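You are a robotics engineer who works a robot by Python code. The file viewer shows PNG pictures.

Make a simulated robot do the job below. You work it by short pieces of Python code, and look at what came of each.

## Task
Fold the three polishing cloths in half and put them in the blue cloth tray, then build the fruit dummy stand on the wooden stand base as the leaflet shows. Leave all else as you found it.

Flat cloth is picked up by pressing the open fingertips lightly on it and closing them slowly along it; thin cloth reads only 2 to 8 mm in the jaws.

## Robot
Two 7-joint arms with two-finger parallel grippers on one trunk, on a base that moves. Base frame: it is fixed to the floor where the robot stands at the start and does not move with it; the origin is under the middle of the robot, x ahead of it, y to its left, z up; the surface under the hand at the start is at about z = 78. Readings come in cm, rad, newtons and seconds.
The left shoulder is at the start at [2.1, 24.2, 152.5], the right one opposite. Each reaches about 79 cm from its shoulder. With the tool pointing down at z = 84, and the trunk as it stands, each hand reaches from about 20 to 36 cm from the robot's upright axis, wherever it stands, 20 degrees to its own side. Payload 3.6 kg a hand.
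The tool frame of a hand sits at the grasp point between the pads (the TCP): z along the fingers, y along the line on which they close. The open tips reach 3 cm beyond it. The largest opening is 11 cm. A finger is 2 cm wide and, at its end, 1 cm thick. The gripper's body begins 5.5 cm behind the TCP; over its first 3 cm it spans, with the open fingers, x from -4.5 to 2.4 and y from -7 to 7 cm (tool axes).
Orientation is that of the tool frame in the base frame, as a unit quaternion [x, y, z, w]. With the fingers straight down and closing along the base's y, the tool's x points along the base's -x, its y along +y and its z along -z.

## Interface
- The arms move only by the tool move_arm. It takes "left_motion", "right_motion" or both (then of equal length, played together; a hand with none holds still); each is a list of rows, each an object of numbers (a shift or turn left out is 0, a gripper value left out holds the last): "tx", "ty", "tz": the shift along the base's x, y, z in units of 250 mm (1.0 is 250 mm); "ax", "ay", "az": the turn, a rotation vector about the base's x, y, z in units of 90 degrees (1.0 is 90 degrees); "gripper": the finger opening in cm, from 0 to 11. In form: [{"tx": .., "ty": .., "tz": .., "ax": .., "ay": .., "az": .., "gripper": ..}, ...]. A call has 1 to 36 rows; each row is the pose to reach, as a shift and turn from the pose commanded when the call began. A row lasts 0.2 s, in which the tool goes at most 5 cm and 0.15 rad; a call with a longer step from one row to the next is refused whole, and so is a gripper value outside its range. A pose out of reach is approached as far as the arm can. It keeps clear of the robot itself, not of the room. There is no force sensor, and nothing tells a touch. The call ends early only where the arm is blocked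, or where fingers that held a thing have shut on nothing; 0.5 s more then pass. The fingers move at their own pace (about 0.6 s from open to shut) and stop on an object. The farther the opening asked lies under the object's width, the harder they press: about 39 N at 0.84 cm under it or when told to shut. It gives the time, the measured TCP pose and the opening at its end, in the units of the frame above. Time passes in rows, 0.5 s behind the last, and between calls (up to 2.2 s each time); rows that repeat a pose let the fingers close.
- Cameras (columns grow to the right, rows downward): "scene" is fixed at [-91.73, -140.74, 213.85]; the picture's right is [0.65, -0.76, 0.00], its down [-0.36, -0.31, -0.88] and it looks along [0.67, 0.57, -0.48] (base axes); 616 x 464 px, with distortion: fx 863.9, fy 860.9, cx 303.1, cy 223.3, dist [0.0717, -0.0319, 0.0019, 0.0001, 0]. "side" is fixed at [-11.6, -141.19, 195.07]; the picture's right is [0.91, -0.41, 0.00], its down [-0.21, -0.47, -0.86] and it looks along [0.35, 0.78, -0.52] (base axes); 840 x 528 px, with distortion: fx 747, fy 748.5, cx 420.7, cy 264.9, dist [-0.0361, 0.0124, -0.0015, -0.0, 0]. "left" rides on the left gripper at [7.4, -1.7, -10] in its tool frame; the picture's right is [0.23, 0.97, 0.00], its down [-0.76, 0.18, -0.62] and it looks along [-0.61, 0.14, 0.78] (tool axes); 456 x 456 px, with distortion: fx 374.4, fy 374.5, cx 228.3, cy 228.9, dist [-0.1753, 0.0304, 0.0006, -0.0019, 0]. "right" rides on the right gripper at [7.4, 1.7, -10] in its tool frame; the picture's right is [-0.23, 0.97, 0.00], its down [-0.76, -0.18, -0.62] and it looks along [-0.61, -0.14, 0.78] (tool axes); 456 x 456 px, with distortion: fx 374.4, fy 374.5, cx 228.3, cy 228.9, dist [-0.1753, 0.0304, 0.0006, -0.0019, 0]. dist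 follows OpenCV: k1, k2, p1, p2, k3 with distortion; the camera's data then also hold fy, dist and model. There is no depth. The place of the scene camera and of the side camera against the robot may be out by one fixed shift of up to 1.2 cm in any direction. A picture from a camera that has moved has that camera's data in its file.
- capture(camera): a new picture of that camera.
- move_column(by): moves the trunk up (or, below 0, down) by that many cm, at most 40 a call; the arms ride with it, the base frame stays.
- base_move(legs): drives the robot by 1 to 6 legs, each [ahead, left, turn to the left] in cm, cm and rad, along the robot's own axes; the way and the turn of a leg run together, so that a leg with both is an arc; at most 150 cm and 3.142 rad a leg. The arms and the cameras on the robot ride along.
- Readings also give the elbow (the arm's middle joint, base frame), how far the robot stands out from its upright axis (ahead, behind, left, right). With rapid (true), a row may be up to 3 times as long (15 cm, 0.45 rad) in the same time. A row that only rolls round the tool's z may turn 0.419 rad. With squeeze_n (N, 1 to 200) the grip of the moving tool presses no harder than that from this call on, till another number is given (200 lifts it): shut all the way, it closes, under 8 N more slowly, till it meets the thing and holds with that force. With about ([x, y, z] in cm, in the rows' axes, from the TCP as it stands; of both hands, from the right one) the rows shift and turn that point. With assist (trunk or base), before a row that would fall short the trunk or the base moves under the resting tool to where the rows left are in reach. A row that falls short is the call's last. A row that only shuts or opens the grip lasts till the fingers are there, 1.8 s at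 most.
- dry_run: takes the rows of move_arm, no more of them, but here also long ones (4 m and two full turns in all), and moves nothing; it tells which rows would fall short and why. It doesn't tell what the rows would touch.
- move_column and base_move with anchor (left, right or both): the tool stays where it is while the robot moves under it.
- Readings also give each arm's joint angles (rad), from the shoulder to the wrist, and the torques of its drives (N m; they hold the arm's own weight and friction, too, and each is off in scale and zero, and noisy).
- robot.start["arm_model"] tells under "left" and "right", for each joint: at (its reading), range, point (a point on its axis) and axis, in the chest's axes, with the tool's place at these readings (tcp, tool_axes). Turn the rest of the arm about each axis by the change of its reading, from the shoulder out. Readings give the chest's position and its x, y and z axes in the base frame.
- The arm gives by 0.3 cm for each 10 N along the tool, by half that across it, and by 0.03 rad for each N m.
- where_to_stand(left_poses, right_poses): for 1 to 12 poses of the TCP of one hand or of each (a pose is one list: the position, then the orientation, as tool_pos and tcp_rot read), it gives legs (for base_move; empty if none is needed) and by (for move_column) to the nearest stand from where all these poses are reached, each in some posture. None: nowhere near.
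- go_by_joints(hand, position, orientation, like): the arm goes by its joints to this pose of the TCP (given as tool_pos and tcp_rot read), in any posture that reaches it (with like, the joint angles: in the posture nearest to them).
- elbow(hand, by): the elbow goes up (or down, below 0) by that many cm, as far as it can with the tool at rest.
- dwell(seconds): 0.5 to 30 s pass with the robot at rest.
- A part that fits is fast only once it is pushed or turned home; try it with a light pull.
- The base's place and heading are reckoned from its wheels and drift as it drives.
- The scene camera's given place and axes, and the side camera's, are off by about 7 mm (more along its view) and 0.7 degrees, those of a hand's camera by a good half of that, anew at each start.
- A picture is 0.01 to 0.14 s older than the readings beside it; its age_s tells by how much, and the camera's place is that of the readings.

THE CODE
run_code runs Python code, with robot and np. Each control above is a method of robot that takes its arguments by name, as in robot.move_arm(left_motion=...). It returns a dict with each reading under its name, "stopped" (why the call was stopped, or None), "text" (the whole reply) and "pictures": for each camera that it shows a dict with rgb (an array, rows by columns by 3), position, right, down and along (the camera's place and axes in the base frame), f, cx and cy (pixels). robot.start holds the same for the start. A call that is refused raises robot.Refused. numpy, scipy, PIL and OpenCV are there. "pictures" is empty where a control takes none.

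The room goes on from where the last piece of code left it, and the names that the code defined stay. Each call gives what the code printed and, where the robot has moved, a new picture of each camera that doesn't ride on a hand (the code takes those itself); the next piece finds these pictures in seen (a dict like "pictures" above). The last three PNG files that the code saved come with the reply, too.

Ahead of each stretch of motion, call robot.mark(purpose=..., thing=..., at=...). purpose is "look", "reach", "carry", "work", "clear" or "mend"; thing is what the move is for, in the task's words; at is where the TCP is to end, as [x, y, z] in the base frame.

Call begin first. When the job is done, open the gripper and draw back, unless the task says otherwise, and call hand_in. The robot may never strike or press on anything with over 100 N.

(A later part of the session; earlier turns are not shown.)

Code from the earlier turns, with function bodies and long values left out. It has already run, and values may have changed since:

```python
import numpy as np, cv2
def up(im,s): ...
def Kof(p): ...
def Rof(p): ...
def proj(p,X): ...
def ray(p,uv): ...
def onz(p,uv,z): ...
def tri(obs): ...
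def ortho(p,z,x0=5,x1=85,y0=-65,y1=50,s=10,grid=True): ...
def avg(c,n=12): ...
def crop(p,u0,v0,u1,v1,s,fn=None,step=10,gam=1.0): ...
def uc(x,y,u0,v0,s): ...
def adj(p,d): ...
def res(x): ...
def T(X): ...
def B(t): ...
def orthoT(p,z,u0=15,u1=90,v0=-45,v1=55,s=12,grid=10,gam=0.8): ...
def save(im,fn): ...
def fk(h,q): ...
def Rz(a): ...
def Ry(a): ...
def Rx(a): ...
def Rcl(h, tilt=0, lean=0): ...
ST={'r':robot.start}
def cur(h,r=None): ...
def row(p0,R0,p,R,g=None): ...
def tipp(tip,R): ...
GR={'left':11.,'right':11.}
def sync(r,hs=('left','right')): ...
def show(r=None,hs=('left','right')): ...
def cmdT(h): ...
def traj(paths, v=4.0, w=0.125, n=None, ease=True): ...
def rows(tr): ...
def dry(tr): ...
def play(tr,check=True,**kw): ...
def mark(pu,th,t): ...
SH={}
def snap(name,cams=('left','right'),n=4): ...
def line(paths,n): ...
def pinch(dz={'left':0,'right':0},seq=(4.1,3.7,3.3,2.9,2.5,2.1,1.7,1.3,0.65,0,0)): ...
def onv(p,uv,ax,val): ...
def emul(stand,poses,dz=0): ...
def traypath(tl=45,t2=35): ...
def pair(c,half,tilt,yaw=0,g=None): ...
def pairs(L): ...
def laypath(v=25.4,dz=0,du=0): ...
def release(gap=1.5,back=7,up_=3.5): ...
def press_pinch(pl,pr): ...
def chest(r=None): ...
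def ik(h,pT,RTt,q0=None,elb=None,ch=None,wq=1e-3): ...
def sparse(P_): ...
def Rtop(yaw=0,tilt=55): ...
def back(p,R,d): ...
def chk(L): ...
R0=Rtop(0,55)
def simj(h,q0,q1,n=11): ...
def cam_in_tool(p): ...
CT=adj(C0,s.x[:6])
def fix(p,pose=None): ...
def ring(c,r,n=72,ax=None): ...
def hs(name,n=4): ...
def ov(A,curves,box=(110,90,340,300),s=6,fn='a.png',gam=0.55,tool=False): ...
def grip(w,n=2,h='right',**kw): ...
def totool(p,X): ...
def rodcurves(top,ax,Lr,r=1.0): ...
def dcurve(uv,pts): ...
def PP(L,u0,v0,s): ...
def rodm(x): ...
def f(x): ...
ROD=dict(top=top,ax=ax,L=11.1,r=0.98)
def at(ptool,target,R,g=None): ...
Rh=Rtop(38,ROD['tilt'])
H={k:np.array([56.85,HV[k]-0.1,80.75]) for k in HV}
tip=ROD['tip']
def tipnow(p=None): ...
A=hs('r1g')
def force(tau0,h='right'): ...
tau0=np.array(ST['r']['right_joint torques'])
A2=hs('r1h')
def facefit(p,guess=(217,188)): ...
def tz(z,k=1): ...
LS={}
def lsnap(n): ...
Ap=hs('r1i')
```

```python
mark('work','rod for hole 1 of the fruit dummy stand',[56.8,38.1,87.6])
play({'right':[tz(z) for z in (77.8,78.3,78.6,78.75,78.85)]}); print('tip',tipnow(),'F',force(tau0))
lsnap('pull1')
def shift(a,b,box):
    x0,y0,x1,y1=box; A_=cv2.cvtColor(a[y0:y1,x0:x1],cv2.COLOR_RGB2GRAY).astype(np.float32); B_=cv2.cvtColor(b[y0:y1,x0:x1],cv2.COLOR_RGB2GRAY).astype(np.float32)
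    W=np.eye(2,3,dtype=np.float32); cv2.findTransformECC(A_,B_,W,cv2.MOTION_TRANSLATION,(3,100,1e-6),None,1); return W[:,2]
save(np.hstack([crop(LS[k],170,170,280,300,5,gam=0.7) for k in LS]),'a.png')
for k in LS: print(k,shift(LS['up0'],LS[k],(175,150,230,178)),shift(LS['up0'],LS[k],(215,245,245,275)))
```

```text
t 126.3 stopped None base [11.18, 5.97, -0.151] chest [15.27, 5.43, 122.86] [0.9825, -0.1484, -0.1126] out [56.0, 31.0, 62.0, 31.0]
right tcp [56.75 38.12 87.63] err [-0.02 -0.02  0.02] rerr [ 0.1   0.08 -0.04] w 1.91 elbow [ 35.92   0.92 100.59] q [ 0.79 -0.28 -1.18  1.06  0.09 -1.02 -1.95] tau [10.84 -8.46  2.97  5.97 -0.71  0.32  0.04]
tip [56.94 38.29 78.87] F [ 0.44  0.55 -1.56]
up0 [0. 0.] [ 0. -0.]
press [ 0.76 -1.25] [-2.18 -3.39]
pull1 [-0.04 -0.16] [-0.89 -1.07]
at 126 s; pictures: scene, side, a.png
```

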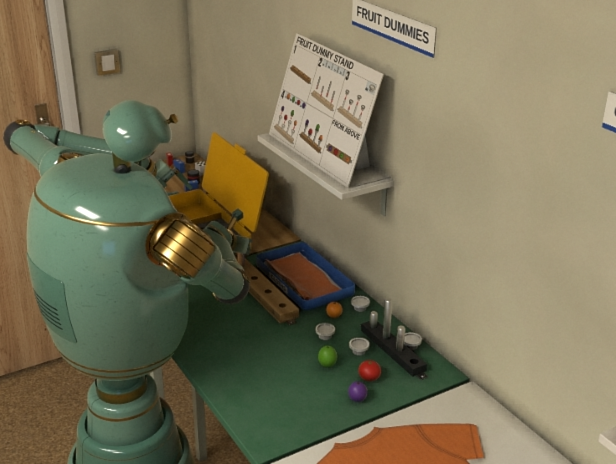

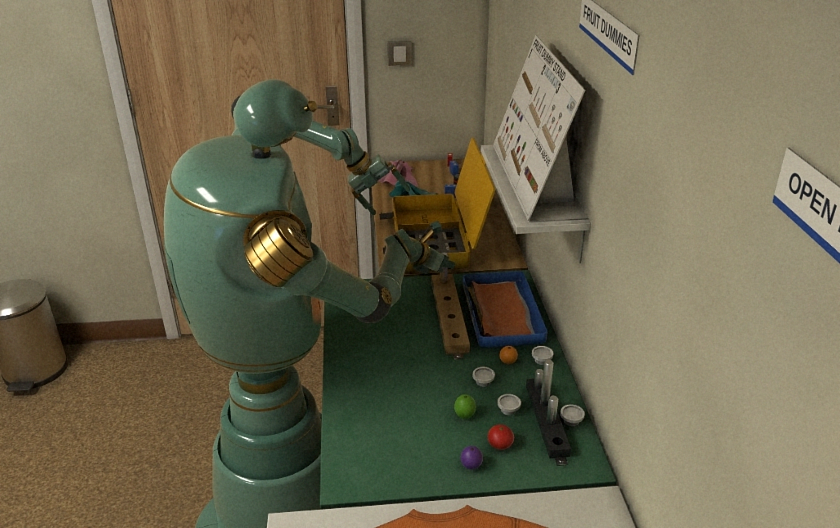

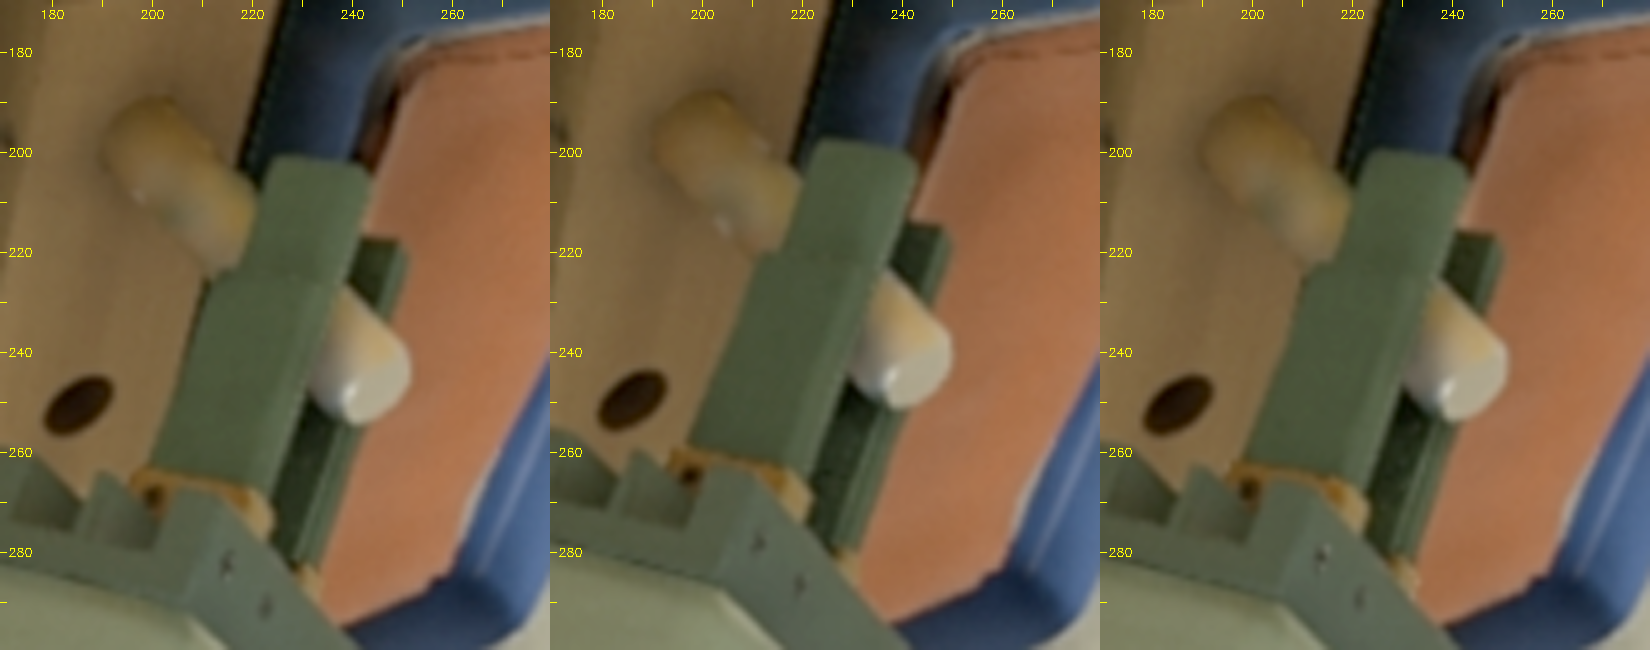

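```python
print(ROD,H,tip,CT)
print(cmdT('right'),GR)
```

```text
{'top': array([ 2.07,  0.  , -1.13]), 'ax': array([ 0.82,  0.  , -0.57]), 'L': 11.1, 'r': 0.98, 'tip': array([-7.04,  0.  ,  5.22]), 'tilt': np.float64(55.132863489776355)} {1: array([56.98, 38.3 , 80.75]), 2: array([57.03, 29.85, 80.75]), 3: array([56.85, 21.62, 80.75]), 4: array([56.85, 13.22, 80.75])} [-7.04  0.    5.22] {'position': array([ 7.39,  1.58, -9.88]), 'right': array([-0.23,  0.97,  0.  ]), 'down': array([-0.76, -0.17, -0.62]), 'along': array([-0.61, -0.14,  0.78]), 'f': 374.4, 'cx': 228.3, 'cy': 228.9, 'fy': 374.5, 'dist': array([-0.18,  0.03,  0.  , -0.  ,  0.  ]), 'model': 'radial', 'age_s': 0.103, 'rgb': array([[[159,  88,  38],
        [164,  92,  41],
        [167,  94,  44],
        ...,
        [ 94,  95,  83],
        [124, 120, 108],
        [123, 118, 105]],

       [[149,  79,  30],
        [156,  84,  34],
        [153,  81,  32],
        ...,
        [108, 108,  96],
        [122, 118, 105],
        [122, 117, 105]],

       [[158,  87,  38],
        [163,  91,  42],
        [161,  89,  39],
        ...,
        [115, 114, 101],
        [117, 113, 100],
        [122, 117, 104]],

       ...,

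       [[115, 132, 110],
        [114, 131, 109],
        [114, 131, 109],
        ...,
        [ 61,  66,  49],
        [ 61,  67,  49],
        [ 57,  62,  45]],

       [[114, 132, 110],
        [115, 132, 110],
        [115, 132, 110],
        ...,
        [ 61,  66,  48],
        [ 61,  66,  48],
        [ 59,  64,  47]],

       [[115, 132, 110],
        [115, 132, 110],
        [116, 133, 112],
        ...,
        [ 61,  66,  48],
        [ 61,  66,  48],
        [ 60,  66,  48]]], shape=(456, 456, 3), dtype=uint8)}
(array([56.78, 38.15, 87.61]), array([[ 0.45,  0.62,  0.65],
       [ 0.35, -0.79,  0.51],
       [ 0.82, -0.  , -0.57]])) {'left': np.float64(11.0), 'right': np.float64(0.0)}
at 126 s; pictures: none, as the robot has not moved
```

```python
S=snap('r4_seated')
save(np.hstack([up(S['left']['rgb'],2),up(S['right']['rgb'],2)]),'a.png')
save(up(avg('side',3)['rgb'],2),'b.png')
print(tipnow())
```

```text
[56.94 38.29 78.87]
at 126 s; pictures: a.png, b.png
```

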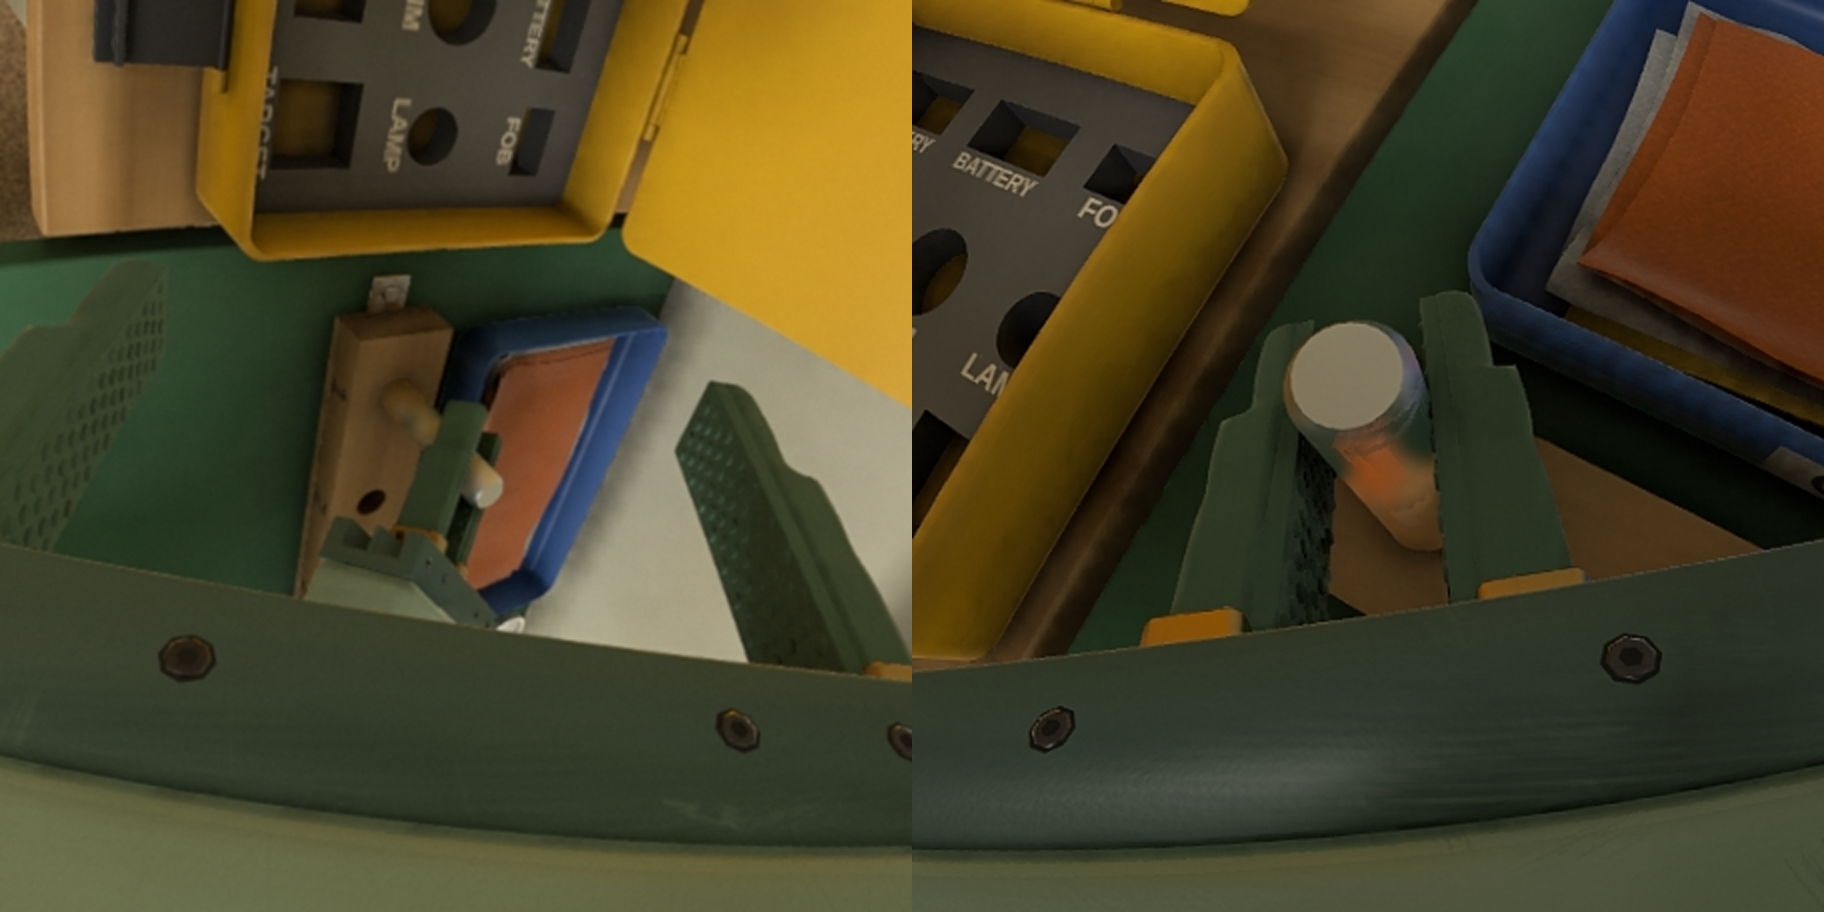

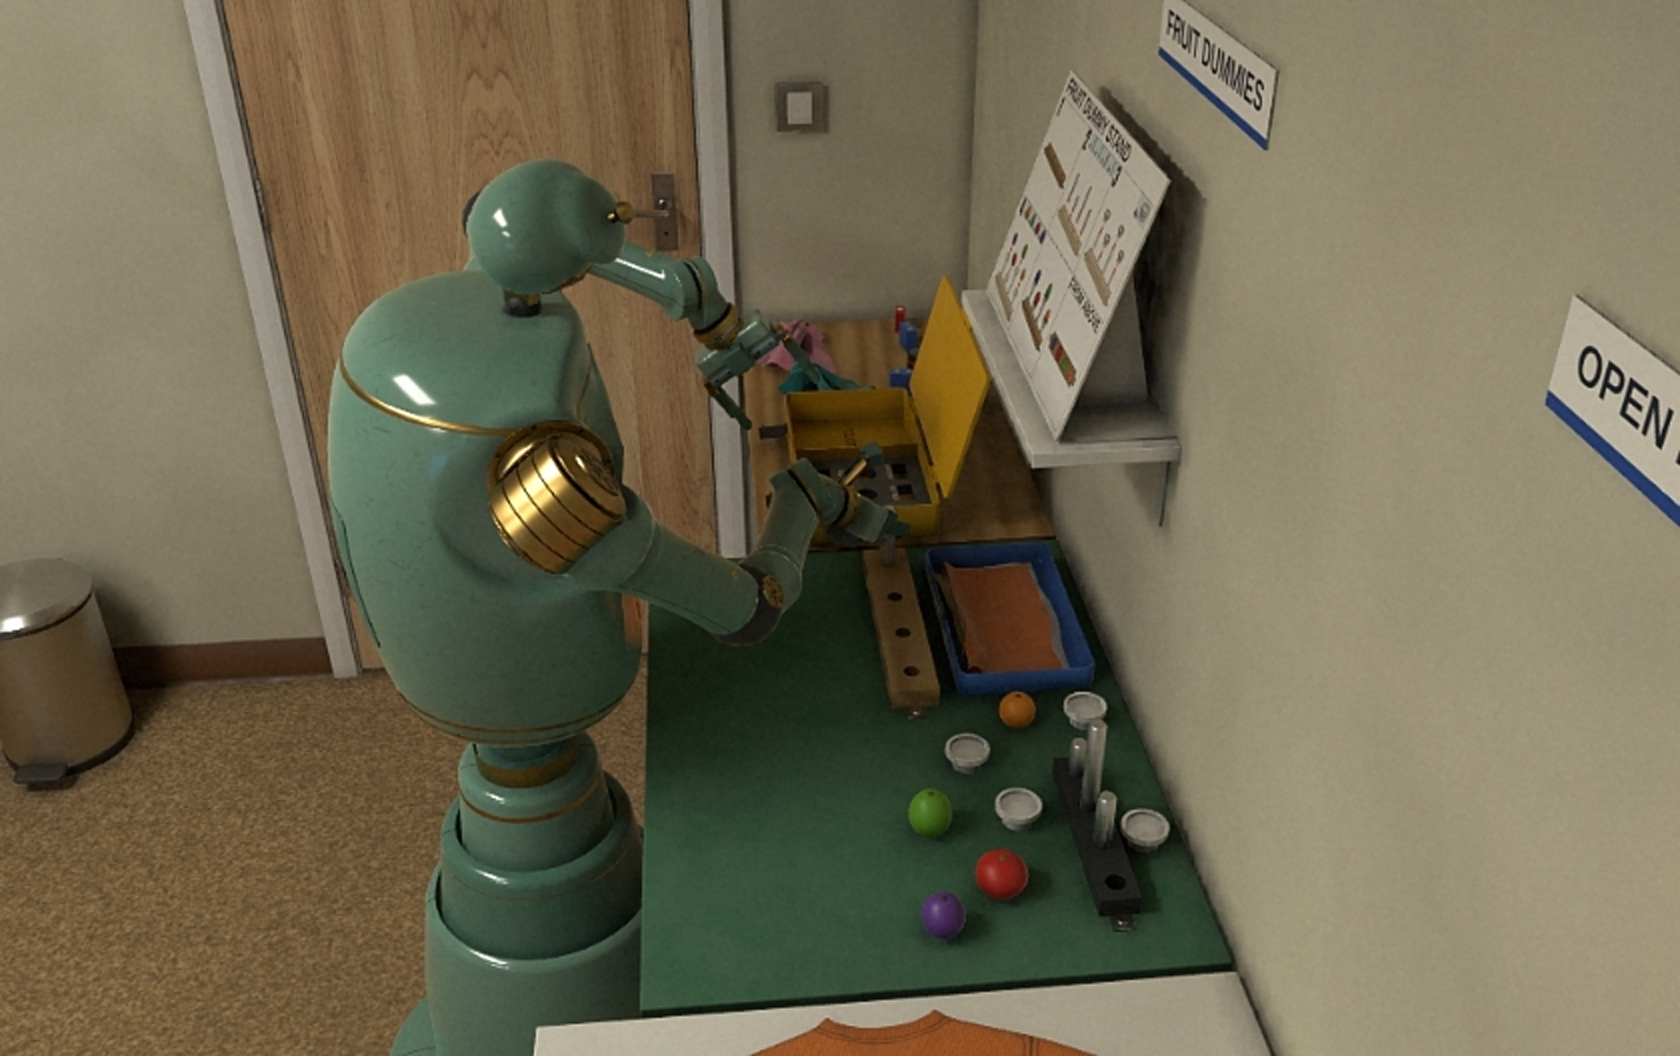

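```python
print(list(LS.keys())); print(list(SH.keys()))
lsnap('now')
ks=list(LS.keys())
for k in ks:
    try: print(k, np.round(shift(LS[ks[0]],LS[k],(228,228,256,260))*100)/100*100, np.round(shift(LS[ks[0]],LS[k],(165,130,230,175))*100))
    except Exception as e: print(k,'fail')
save(np.hstack([crop(LS[k],170,170,270,270,5,gam=0.7) for k in ks[-4:]]),'a.png')
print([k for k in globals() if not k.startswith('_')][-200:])
```

```text
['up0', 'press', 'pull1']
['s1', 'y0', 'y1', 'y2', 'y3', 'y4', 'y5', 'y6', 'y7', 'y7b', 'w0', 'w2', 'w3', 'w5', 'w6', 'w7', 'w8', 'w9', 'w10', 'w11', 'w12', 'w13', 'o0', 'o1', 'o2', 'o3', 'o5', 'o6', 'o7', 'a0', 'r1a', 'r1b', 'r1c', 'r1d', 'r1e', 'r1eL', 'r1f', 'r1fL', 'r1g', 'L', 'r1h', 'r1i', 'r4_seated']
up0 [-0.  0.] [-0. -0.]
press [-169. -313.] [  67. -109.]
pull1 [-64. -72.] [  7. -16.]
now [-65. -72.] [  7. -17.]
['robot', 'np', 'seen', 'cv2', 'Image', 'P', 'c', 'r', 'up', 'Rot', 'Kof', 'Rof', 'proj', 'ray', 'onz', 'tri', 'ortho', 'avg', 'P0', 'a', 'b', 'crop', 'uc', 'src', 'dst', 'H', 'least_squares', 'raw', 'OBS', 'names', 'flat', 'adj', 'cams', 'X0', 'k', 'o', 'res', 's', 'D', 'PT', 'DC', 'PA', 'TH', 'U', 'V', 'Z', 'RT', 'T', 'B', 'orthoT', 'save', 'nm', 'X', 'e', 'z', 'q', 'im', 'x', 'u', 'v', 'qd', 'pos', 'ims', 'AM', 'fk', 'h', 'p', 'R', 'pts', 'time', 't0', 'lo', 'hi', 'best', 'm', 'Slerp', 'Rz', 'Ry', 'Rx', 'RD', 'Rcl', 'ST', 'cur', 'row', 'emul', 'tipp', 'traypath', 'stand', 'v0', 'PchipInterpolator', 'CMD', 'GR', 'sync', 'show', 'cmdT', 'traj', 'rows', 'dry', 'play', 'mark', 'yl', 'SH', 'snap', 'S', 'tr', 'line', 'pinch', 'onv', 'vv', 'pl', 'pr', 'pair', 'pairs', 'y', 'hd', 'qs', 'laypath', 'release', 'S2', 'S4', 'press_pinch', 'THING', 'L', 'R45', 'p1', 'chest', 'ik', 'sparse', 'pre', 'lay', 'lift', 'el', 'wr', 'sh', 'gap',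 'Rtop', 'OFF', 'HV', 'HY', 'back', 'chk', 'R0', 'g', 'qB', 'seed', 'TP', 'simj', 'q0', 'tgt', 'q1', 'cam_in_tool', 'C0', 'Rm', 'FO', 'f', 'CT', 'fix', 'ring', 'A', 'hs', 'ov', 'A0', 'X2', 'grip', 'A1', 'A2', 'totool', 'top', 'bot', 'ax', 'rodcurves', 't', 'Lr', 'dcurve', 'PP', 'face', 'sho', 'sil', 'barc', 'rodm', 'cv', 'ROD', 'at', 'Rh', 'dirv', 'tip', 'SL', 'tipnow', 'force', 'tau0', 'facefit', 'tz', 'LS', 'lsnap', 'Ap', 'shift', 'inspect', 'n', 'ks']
at 126 s; pictures: a.png
```

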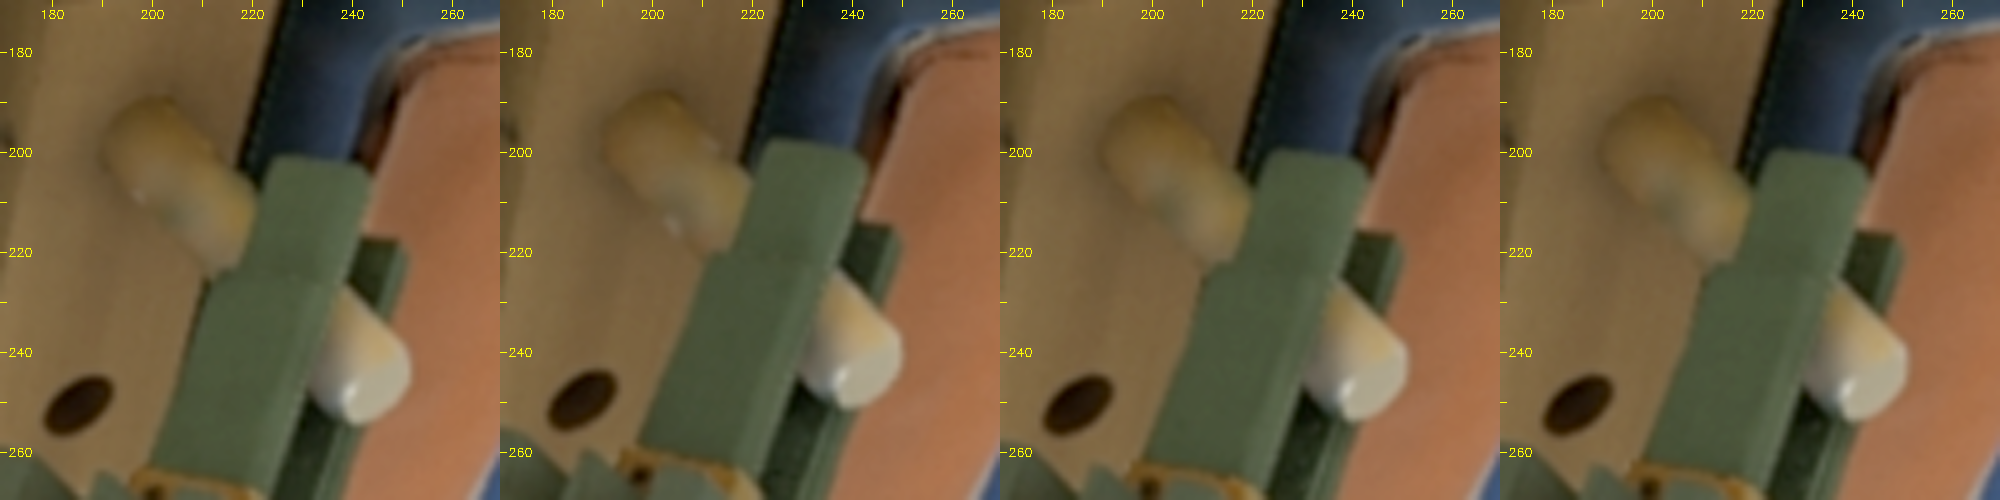

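```python
mark('work','rod in hole 1',tz(79.12)[0])
play({'right':[tz(79.0),tz(79.12)]},check=False)
print(tipnow(),force(tau0))
lsnap('pull2')
def rodrel(k,k0='up0'):
    a=shift(LS[k0],LS[k],(232,236,256,260)); b=shift(LS[k0],LS[k],(165,135,215,180)); c=shift(LS[k0],LS[k],(172,238,198,262)); f=shift(LS[k0],LS[k],(215,192,250,215))
    return 'rod %.2f %.2f  base %.2f %.2f hole2 %.2f %.2f finger %.2f %.2f'%(*a,*b,*c,*f)
for k in LS: print(k,rodrel(k))
```

```text
t 127.0 stopped None base [11.18, 5.97, -0.151] chest [15.28, 5.43, 122.87] [0.9825, -0.1484, -0.1127] out [56.0, 31.0, 62.0, 31.0]
right tcp [56.78 38.07 87.81] err [ 0.   -0.08 -0.07] rerr [-0.04  0.01  0.01] w 1.89 elbow [ 35.95   0.82 100.61] q [ 0.79 -0.27 -1.18  1.07  0.09 -1.03 -1.95] tau [10.65 -8.13  3.23  6.09 -0.71  0.37  0.07]
[56.98 38.22 79.05] [-0.44 -1.19 -0.82]
up0 rod -0.00 0.00  base -0.00 0.00 hole2 0.00 -0.00 finger 0.00 0.00
press rod -1.66 -3.13  base 0.64 -1.07 hole2 0.83 -1.20 finger 0.68 -2.34
pull1 rod -0.52 -0.70  base 0.11 -0.14 hole2 -0.09 -0.13 finger -0.15 -0.53
now rod -0.55 -0.71  base 0.11 -0.15 hole2 -0.07 -0.12 finger -0.15 -0.53
pull2 rod 1.24 1.18  base 0.01 -0.01 hole2 0.04 -0.01 finger 0.20 0.11
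at 127 s; pictures: scene, side
```

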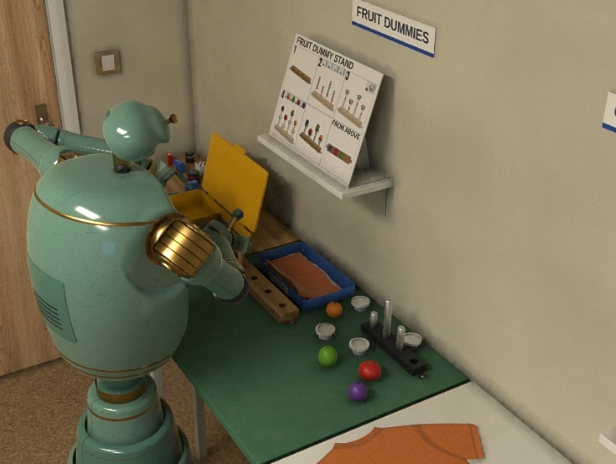

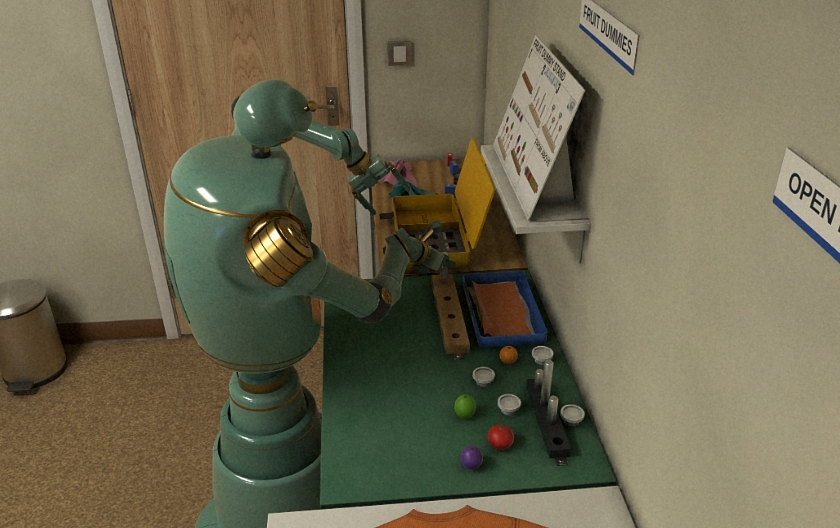

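```python
pL=SH['r4_seated']['left']
a=proj(pL,B(np.array([[56.98,38.3,89.7],[56.98,38.3,90.7]]))); print(a,a[1]-a[0])
mark('work','rod in hole 1',tz(77.0)[0])
play({'right':[tz(80.2),tz(81.3),tz(81.3),tz(80.3),tz(79.3),tz(78.6),tz(78.0),tz(77.4),tz(77.0)]},check=False)
print(tipnow(),force(tau0)); lsnap('press3'); print(rodrel('press3'))
Ap3=hs('r4p3'); print(facefit(Ap3),facefit(SH['r4_seated']['right']))
play({'right':[tz(77.7),tz(78.3)]},check=False)
print(tipnow(),force(tau0)); lsnap('e783'); print(rodrel('e783'))
print(facefit(hs('r4e')))
```

```text
[[249.5  245.91]
 [255.56 252.49]] [6.06 6.58]
t 129.1 stopped None base [11.18, 5.96, -0.151] chest [14.99, 5.32, 122.94] [0.9828, -0.1486, -0.11] out [56.0, 31.0, 62.0, 31.0]
right tcp [56.66 38.19 87.3 ] err [-0.12  0.04  1.54] rerr [ 0.34 -1.13  0.16] w 1.91 elbow [ 35.77   1.08 100.7 ] q [ 0.79 -0.28 -1.2   1.03  0.04 -0.99 -1.93] tau [-4.35 -0.11 -1.94 -4.35  3.34 -0.27  0.28]
[57.03 38.39 78.55] [  0.11   6.42 -34.77]
rod -1.98 -3.71  base 0.76 -1.78 hole2 0.89 -1.64 finger 0.80 -3.26
(np.float64(216.6359223300971), np.float64(187.29655781112092), np.float64(26.85684646589152)) (np.float64(216.9690949227373), np.float64(187.46313465783663), np.float64(26.85091976462419))
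t 129.7 stopped None base [11.19, 5.97, -0.151] chest [15.26, 5.44, 122.84] [0.9825, -0.1481, -0.1127] out [56.0, 31.0, 62.0, 31.0]
right tcp [56.72 38.21 87.3 ] err [-0.05  0.06  0.24] rerr [ 0.3  -0.39  0.06] w 1.91 elbow [ 35.91   0.92 100.59] q [ 0.79 -0.28 -1.19  1.05  0.07 -1.   -1.94] tau [ 7.64 -6.19  2.09  3.53  0.33 -0.16 -0.02]
[56.99 38.41 78.55] [ 0.26  0.46 -8.39]
rod -1.69 -2.34  base 0.67 -0.18 hole2 0.57 -0.29 finger 0.70 -1.78
(np.float64(216.33289124668434), np.float64(187.3452696728559), np.float64(26.83313180655092))
at 130 s; pictures: scene, side
```

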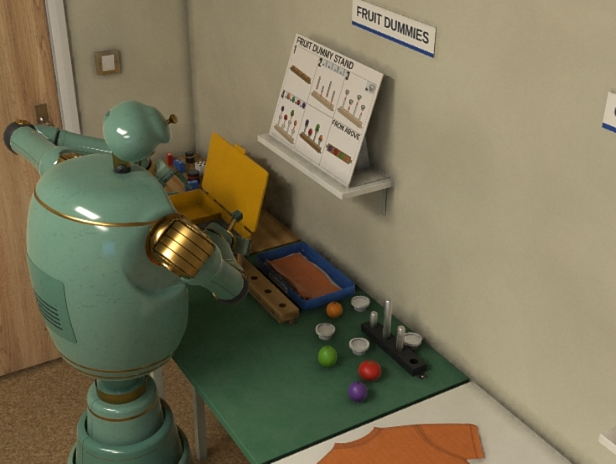

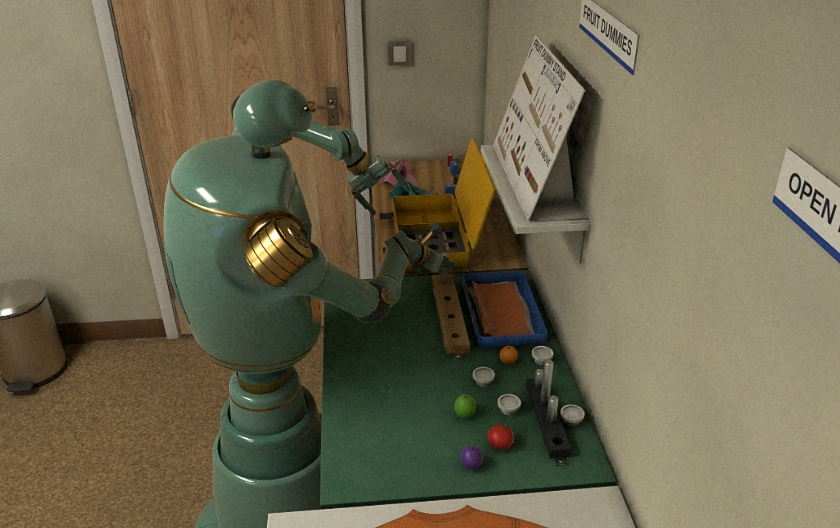

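```python
play({'right':[tz(78.55),tz(78.72)]},check=False)
print(tipnow(),force(tau0)); lsnap('e787'); print(rodrel('e787'))
print(facefit(hs('r4e')))
```

```text
t 130.4 stopped None base [11.18, 5.97, -0.151] chest [15.27, 5.44, 122.87] [0.9825, -0.1484, -0.1127] out [56.0, 31.0, 62.0, 31.0]
right tcp [56.75 38.18 87.42] err [-0.02  0.03 -0.06] rerr [-0.02  0.2   0.05] w 1.91 elbow [ 35.9    1.02 100.69] q [ 0.79 -0.28 -1.19  1.05  0.09 -1.02 -1.94] tau [11.26 -9.11  3.56  6.36 -0.59  0.21 -0.03]
[56.93 38.33 78.66] [ 0.51  0.8  -0.44]
rod -1.55 -1.70  base 0.03 -0.17 hole2 0.04 -0.20 finger -0.00 -0.95
(np.float64(216.4453781512605), np.float64(187.3998230871296), np.float64(26.827199866209494))
at 130 s; pictures: scene, side
```

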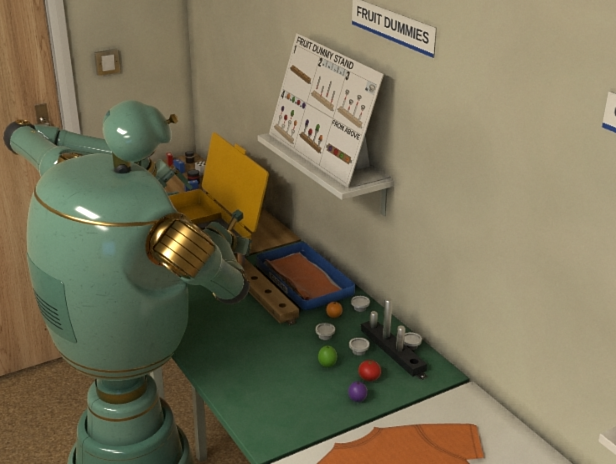

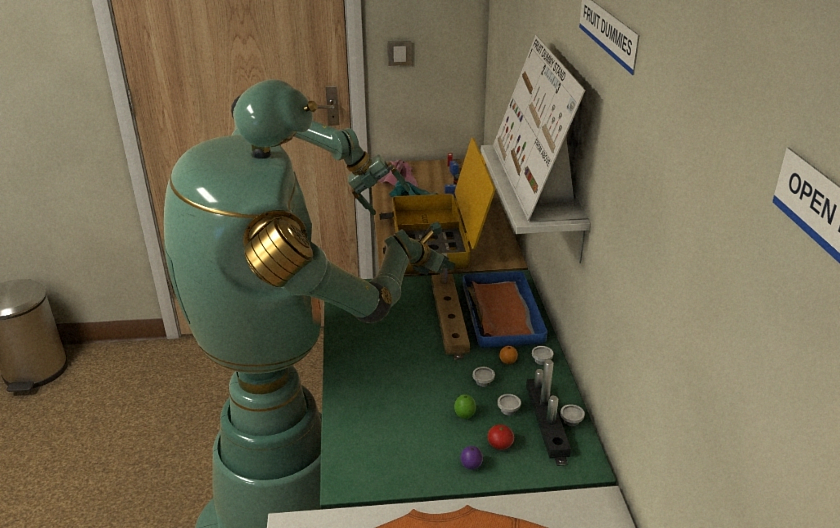

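```python
ps=avg('scene',12)
im=ps['rgb']
srcq=np.float32([[296,34],[384,71],[348,186],[272,140]])
M=cv2.getPerspectiveTransform(srcq,np.float32([[40,40],[1240,40],[1240,1040],[40,1040]]))
w=cv2.warpPerspective(im,M,(1280,1080),flags=cv2.INTER_LANCZOS4)
save(w,'a.png')
print({k:list(v.keys()) for k,v in SH.items()})
```

```text
{'s1': ['left', 'right', 'side', 'scene'], 'y0': ['left', 'right', 'side', 'scene'], 'y1': ['left', 'right'], 'y2': ['left', 'right'], 'y3': ['left', 'right', 'side', 'scene'], 'y4': ['left', 'right', 'side', 'scene'], 'y5': ['left', 'right', 'side', 'scene'], 'y6': ['left', 'right', 'side', 'scene'], 'y7': ['left', 'right', 'side', 'scene'], 'y7b': ['left', 'right', 'side', 'scene'], 'w0': ['left', 'right'], 'w2': ['left', 'right', 'side', 'scene'], 'w3': ['left', 'right', 'side', 'scene'], 'w5': ['left', 'right', 'side', 'scene'], 'w6': ['left', 'right', 'side', 'scene'], 'w7': ['left', 'right', 'side', 'scene'], 'w8': ['left', 'right'], 'w9': ['left', 'right'], 'w10': ['left', 'right', 'side'], 'w11': ['left', 'right'], 'w12': ['left', 'right'], 'w13': ['left', 'right', 'side', 'scene'], 'o0': ['left', 'right'], 'o1': ['left', 'right'], 'o2': ['left', 'right'], 'o3': ['left', 'right', 'side', 'scene'], 'o5': ['left', 'right', 'side', 'scene'], 'o6': ['left', 'right', 'side', 'scene'], 'o7': ['left', 'right', 'side', 'scene'], 'a0': ['left', 'right'], 'r1a': ['right'], 'r1b': ['right'], 'r1c': ['right'], 'r1d': ['side', 'scene'], 'r1e': ['right'], 'r1eL': ['left'], 'r1f': ['right'], 'r1fL': ['left'], 'r1g': ['right'], 'L': ['left'], 'r1h': ['right'], 'r1i': ['right'], 'r4_seated': ['left', 'right'], 'r4p3': ['right'], 'r4e': ['right']}
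at 130 s; pictures: a.png
```

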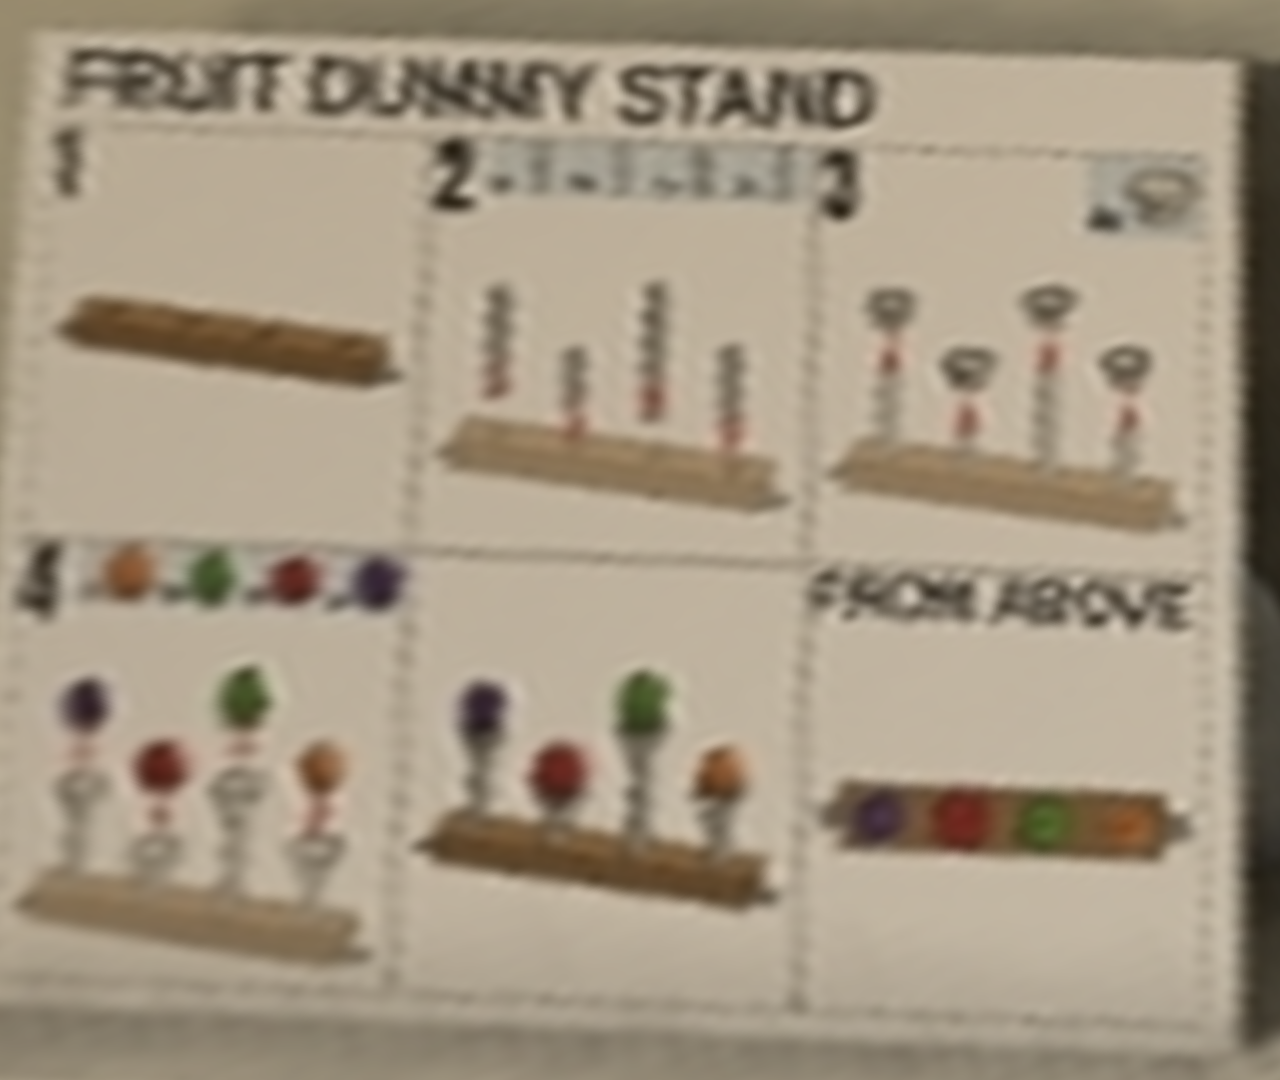

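```python
p0=tz(78.4)[0]
pb=back(p0,Rh,6.0)
mark('clear','rod in hole 1',pb)
play({'right':[(p0,Rh,0.0),(p0,Rh,0.0)]},check=False)
grip(4.2,1)
play(traj({'right':[(pb,Rh,4.2)]}))
A=hs('h1done'); SL=snap('h1doneL',('left',))
im=ov(A,[(ring(H[k],1.04),(255,255,0)) for k in H]+[(ring([H[1][0],H[1][1],89.65],0.8),(255,0,0))],box=(0,0,456,456),s=3)
save(crop(SL['left'],130,130,330,330,5,gam=0.7),'b.png')
```

```text
t 130.9 stopped None base [11.18, 5.97, -0.151] chest [15.24, 5.43, 122.89] [0.9825, -0.1485, -0.1123] out [56.0, 31.0, 62.0, 31.0]
right tcp [56.74 38.13 87.33] err [-0.04 -0.02  0.17] rerr [ 0.13 -0.08  0.07] w 1.91 elbow [ 35.92   0.92 100.6 ] q [ 0.79 -0.28 -1.19  1.05  0.08 -1.01 -1.94] tau [ 9.11 -7.47  2.59  4.86 -0.31  0.17  0.05]
t 131.5 stopped None base [11.18, 5.97, -0.151] chest [15.27, 5.44, 122.87] [0.9825, -0.1484, -0.1126] out [57.0, 31.0, 62.0, 31.0]
right tcp [56.78 38.16 87.09] err [ 0.    0.02 -0.07] rerr [ 0.09 -0.21  0.01] w 4.2 elbow [ 35.88   1.03 100.61] q [ 0.79 -0.28 -1.19  1.04  0.07 -1.   -1.94] tau [10.62 -8.76  2.94  6.06 -0.56  0.26  0.01]
t 133.3 stopped None base [11.18, 5.97, -0.151] chest [15.27, 5.44, 122.88] [0.9825, -0.1485, -0.1126] out [52.0, 31.0, 62.0, 30.0]
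right tcp [52.87 35.17 90.63] err [-0.03  0.06  0.04] rerr [ 0.13 -0.08  0.07] w 4.2 elbow [34.45 -2.52 97.79] q [ 0.68 -0.17 -1.16  1.42  0.14 -1.27 -1.95] tau [ 9.05 -8.28  3.22  6.03 -0.65  0.14  0.04]
at 133 s; pictures: scene, side, a.png, b.png
```

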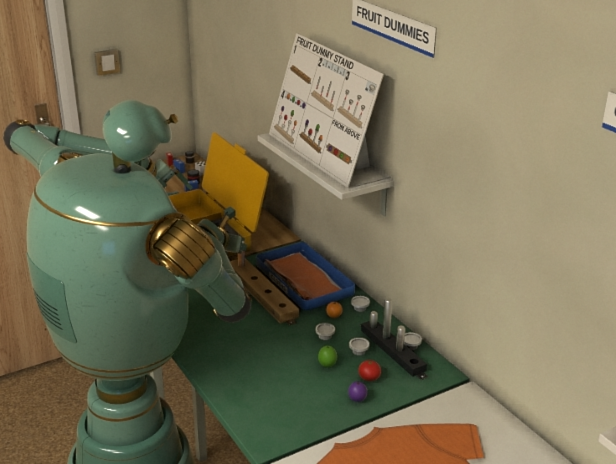

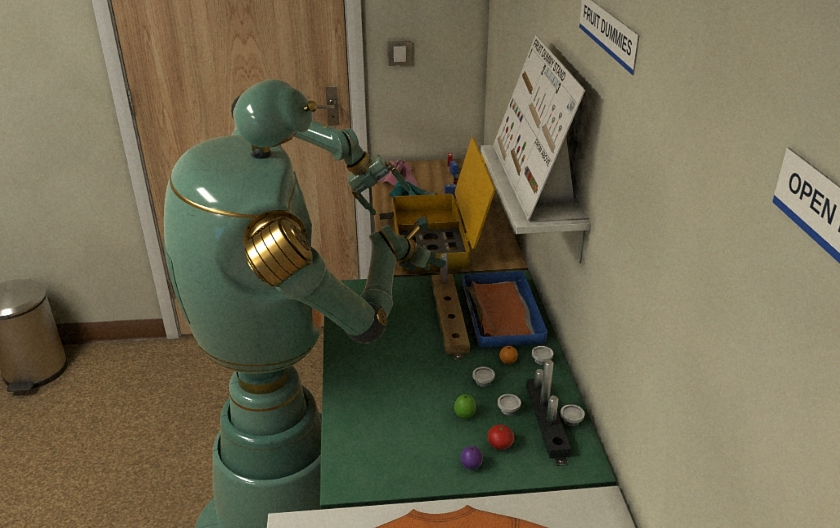

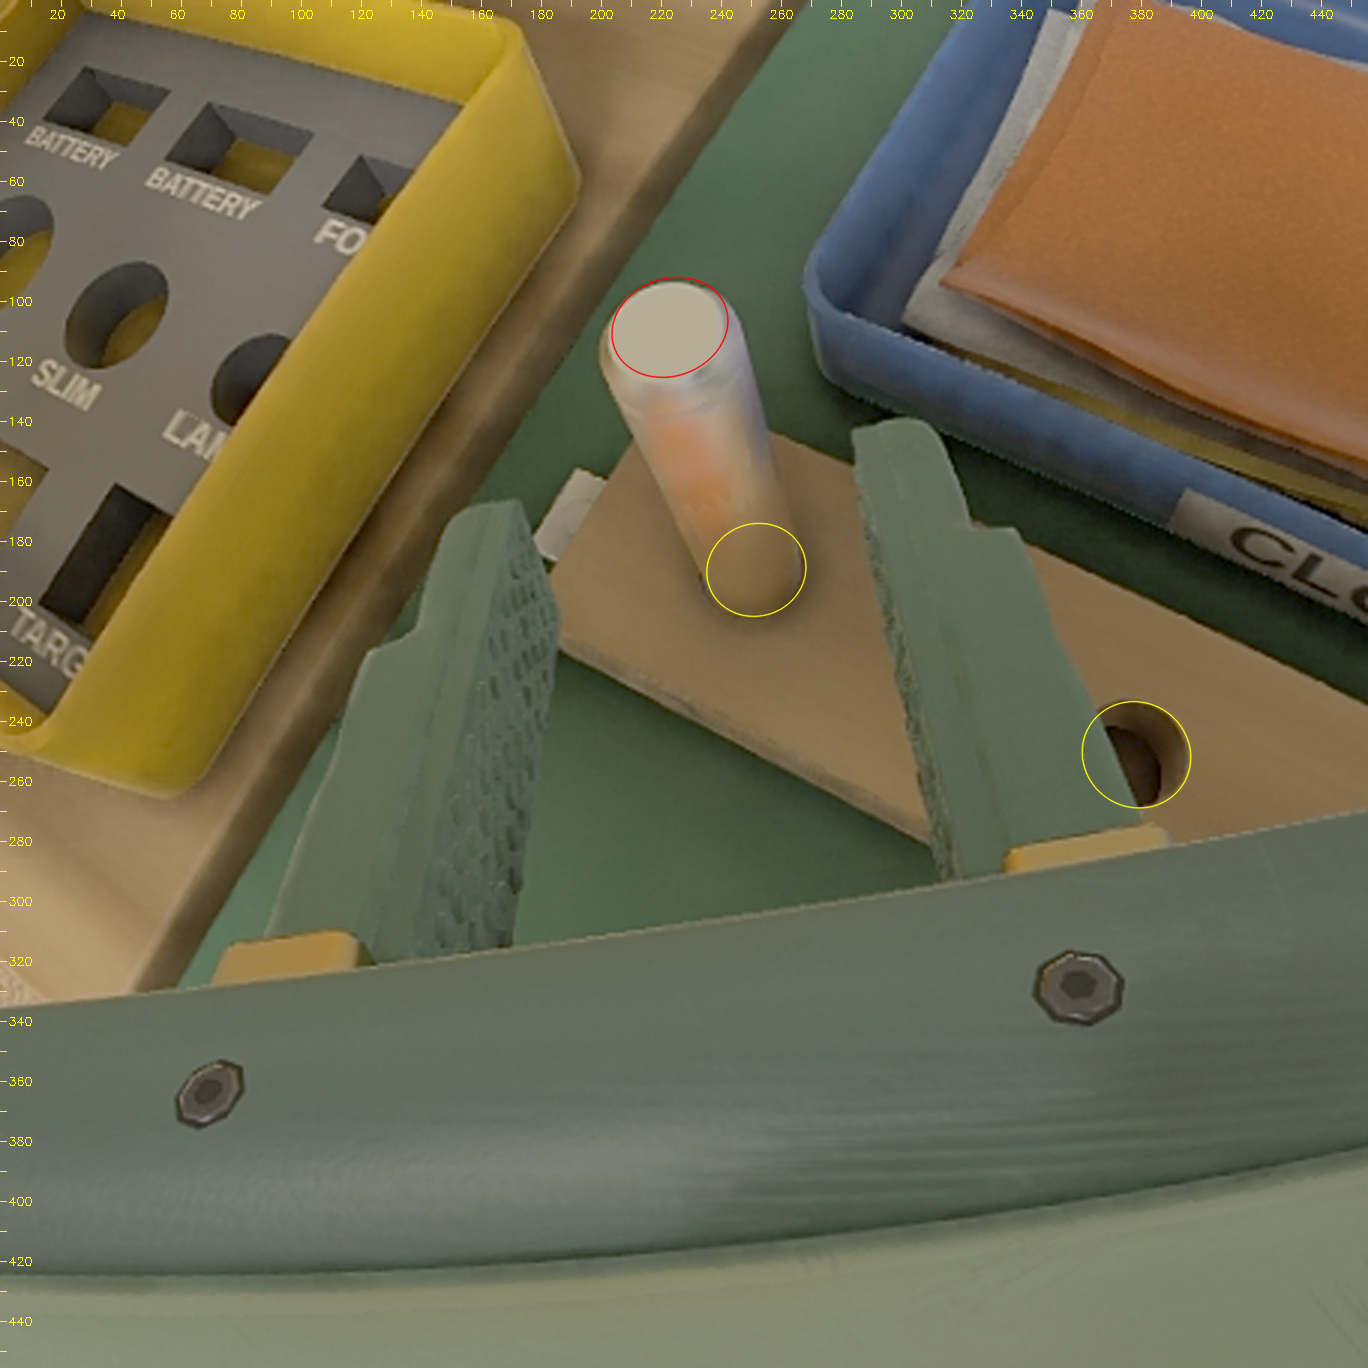

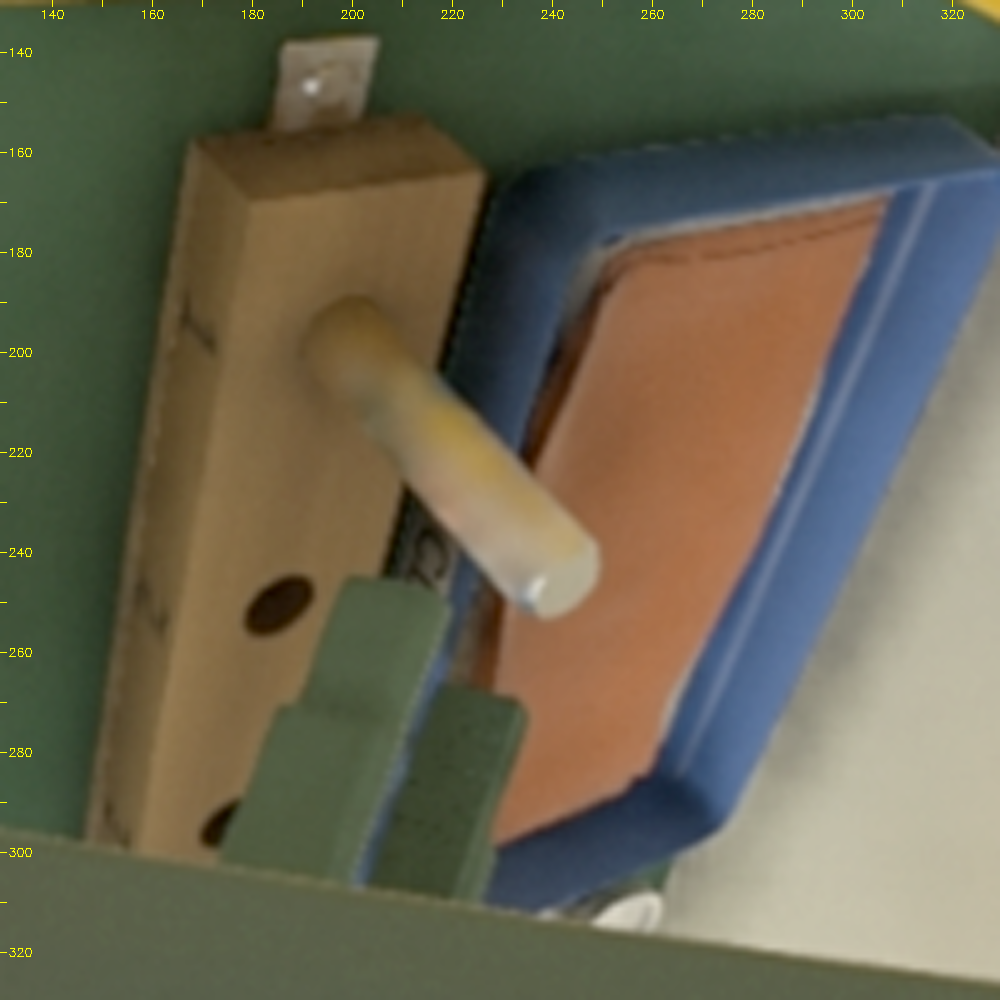

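```python
pR1=np.array([73.55,-7.15,83.3])
pre=back(pR1,R0,6.0)
mark('reach','shortest rod',pR1)
tr=traj({'right':[((54.5,24,90.5),Rtop(27,55),4.0),((62,2,89.5),Rtop(6,55),4.0),(pre,R0,4.0)]},v=4.5)
play(tr)
A=hs('r2a')
RK={1:(73.55,-7.15,84.8),2:(73.55,-13.1,91.8),3:(73.55,-19.1,87.1),4:(73.55,-25.1,80.3)}
cv=[]
for k,c in RK.items(): cv+=[(ring(c,0.8),(255,0,0)),(ring([c[0],c[1],80.3],1.04),(255,255,0))]
im=ov(A,cv,box=(0,0,456,456),s=3)
```

```text
t 136.5 stopped None base [11.18, 5.97, -0.151] chest [15.26, 5.42, 122.87] [0.9825, -0.1484, -0.1126] out [60.0, 31.0, 62.0, 48.0]
right tcp [68.65 -7.14 86.8 ] err [0.02 0.01 0.06] rerr [0.13 0.13 0.07] w 3.9 elbow [ 32.38 -27.43  98.09] q [ 0.44  0.6  -0.67  1.76  0.23 -1.22 -1.77] tau [ 8.79  3.3   4.66  5.72 -0.75  0.05  0.04]
at 137 s; pictures: scene, side, a.png
```

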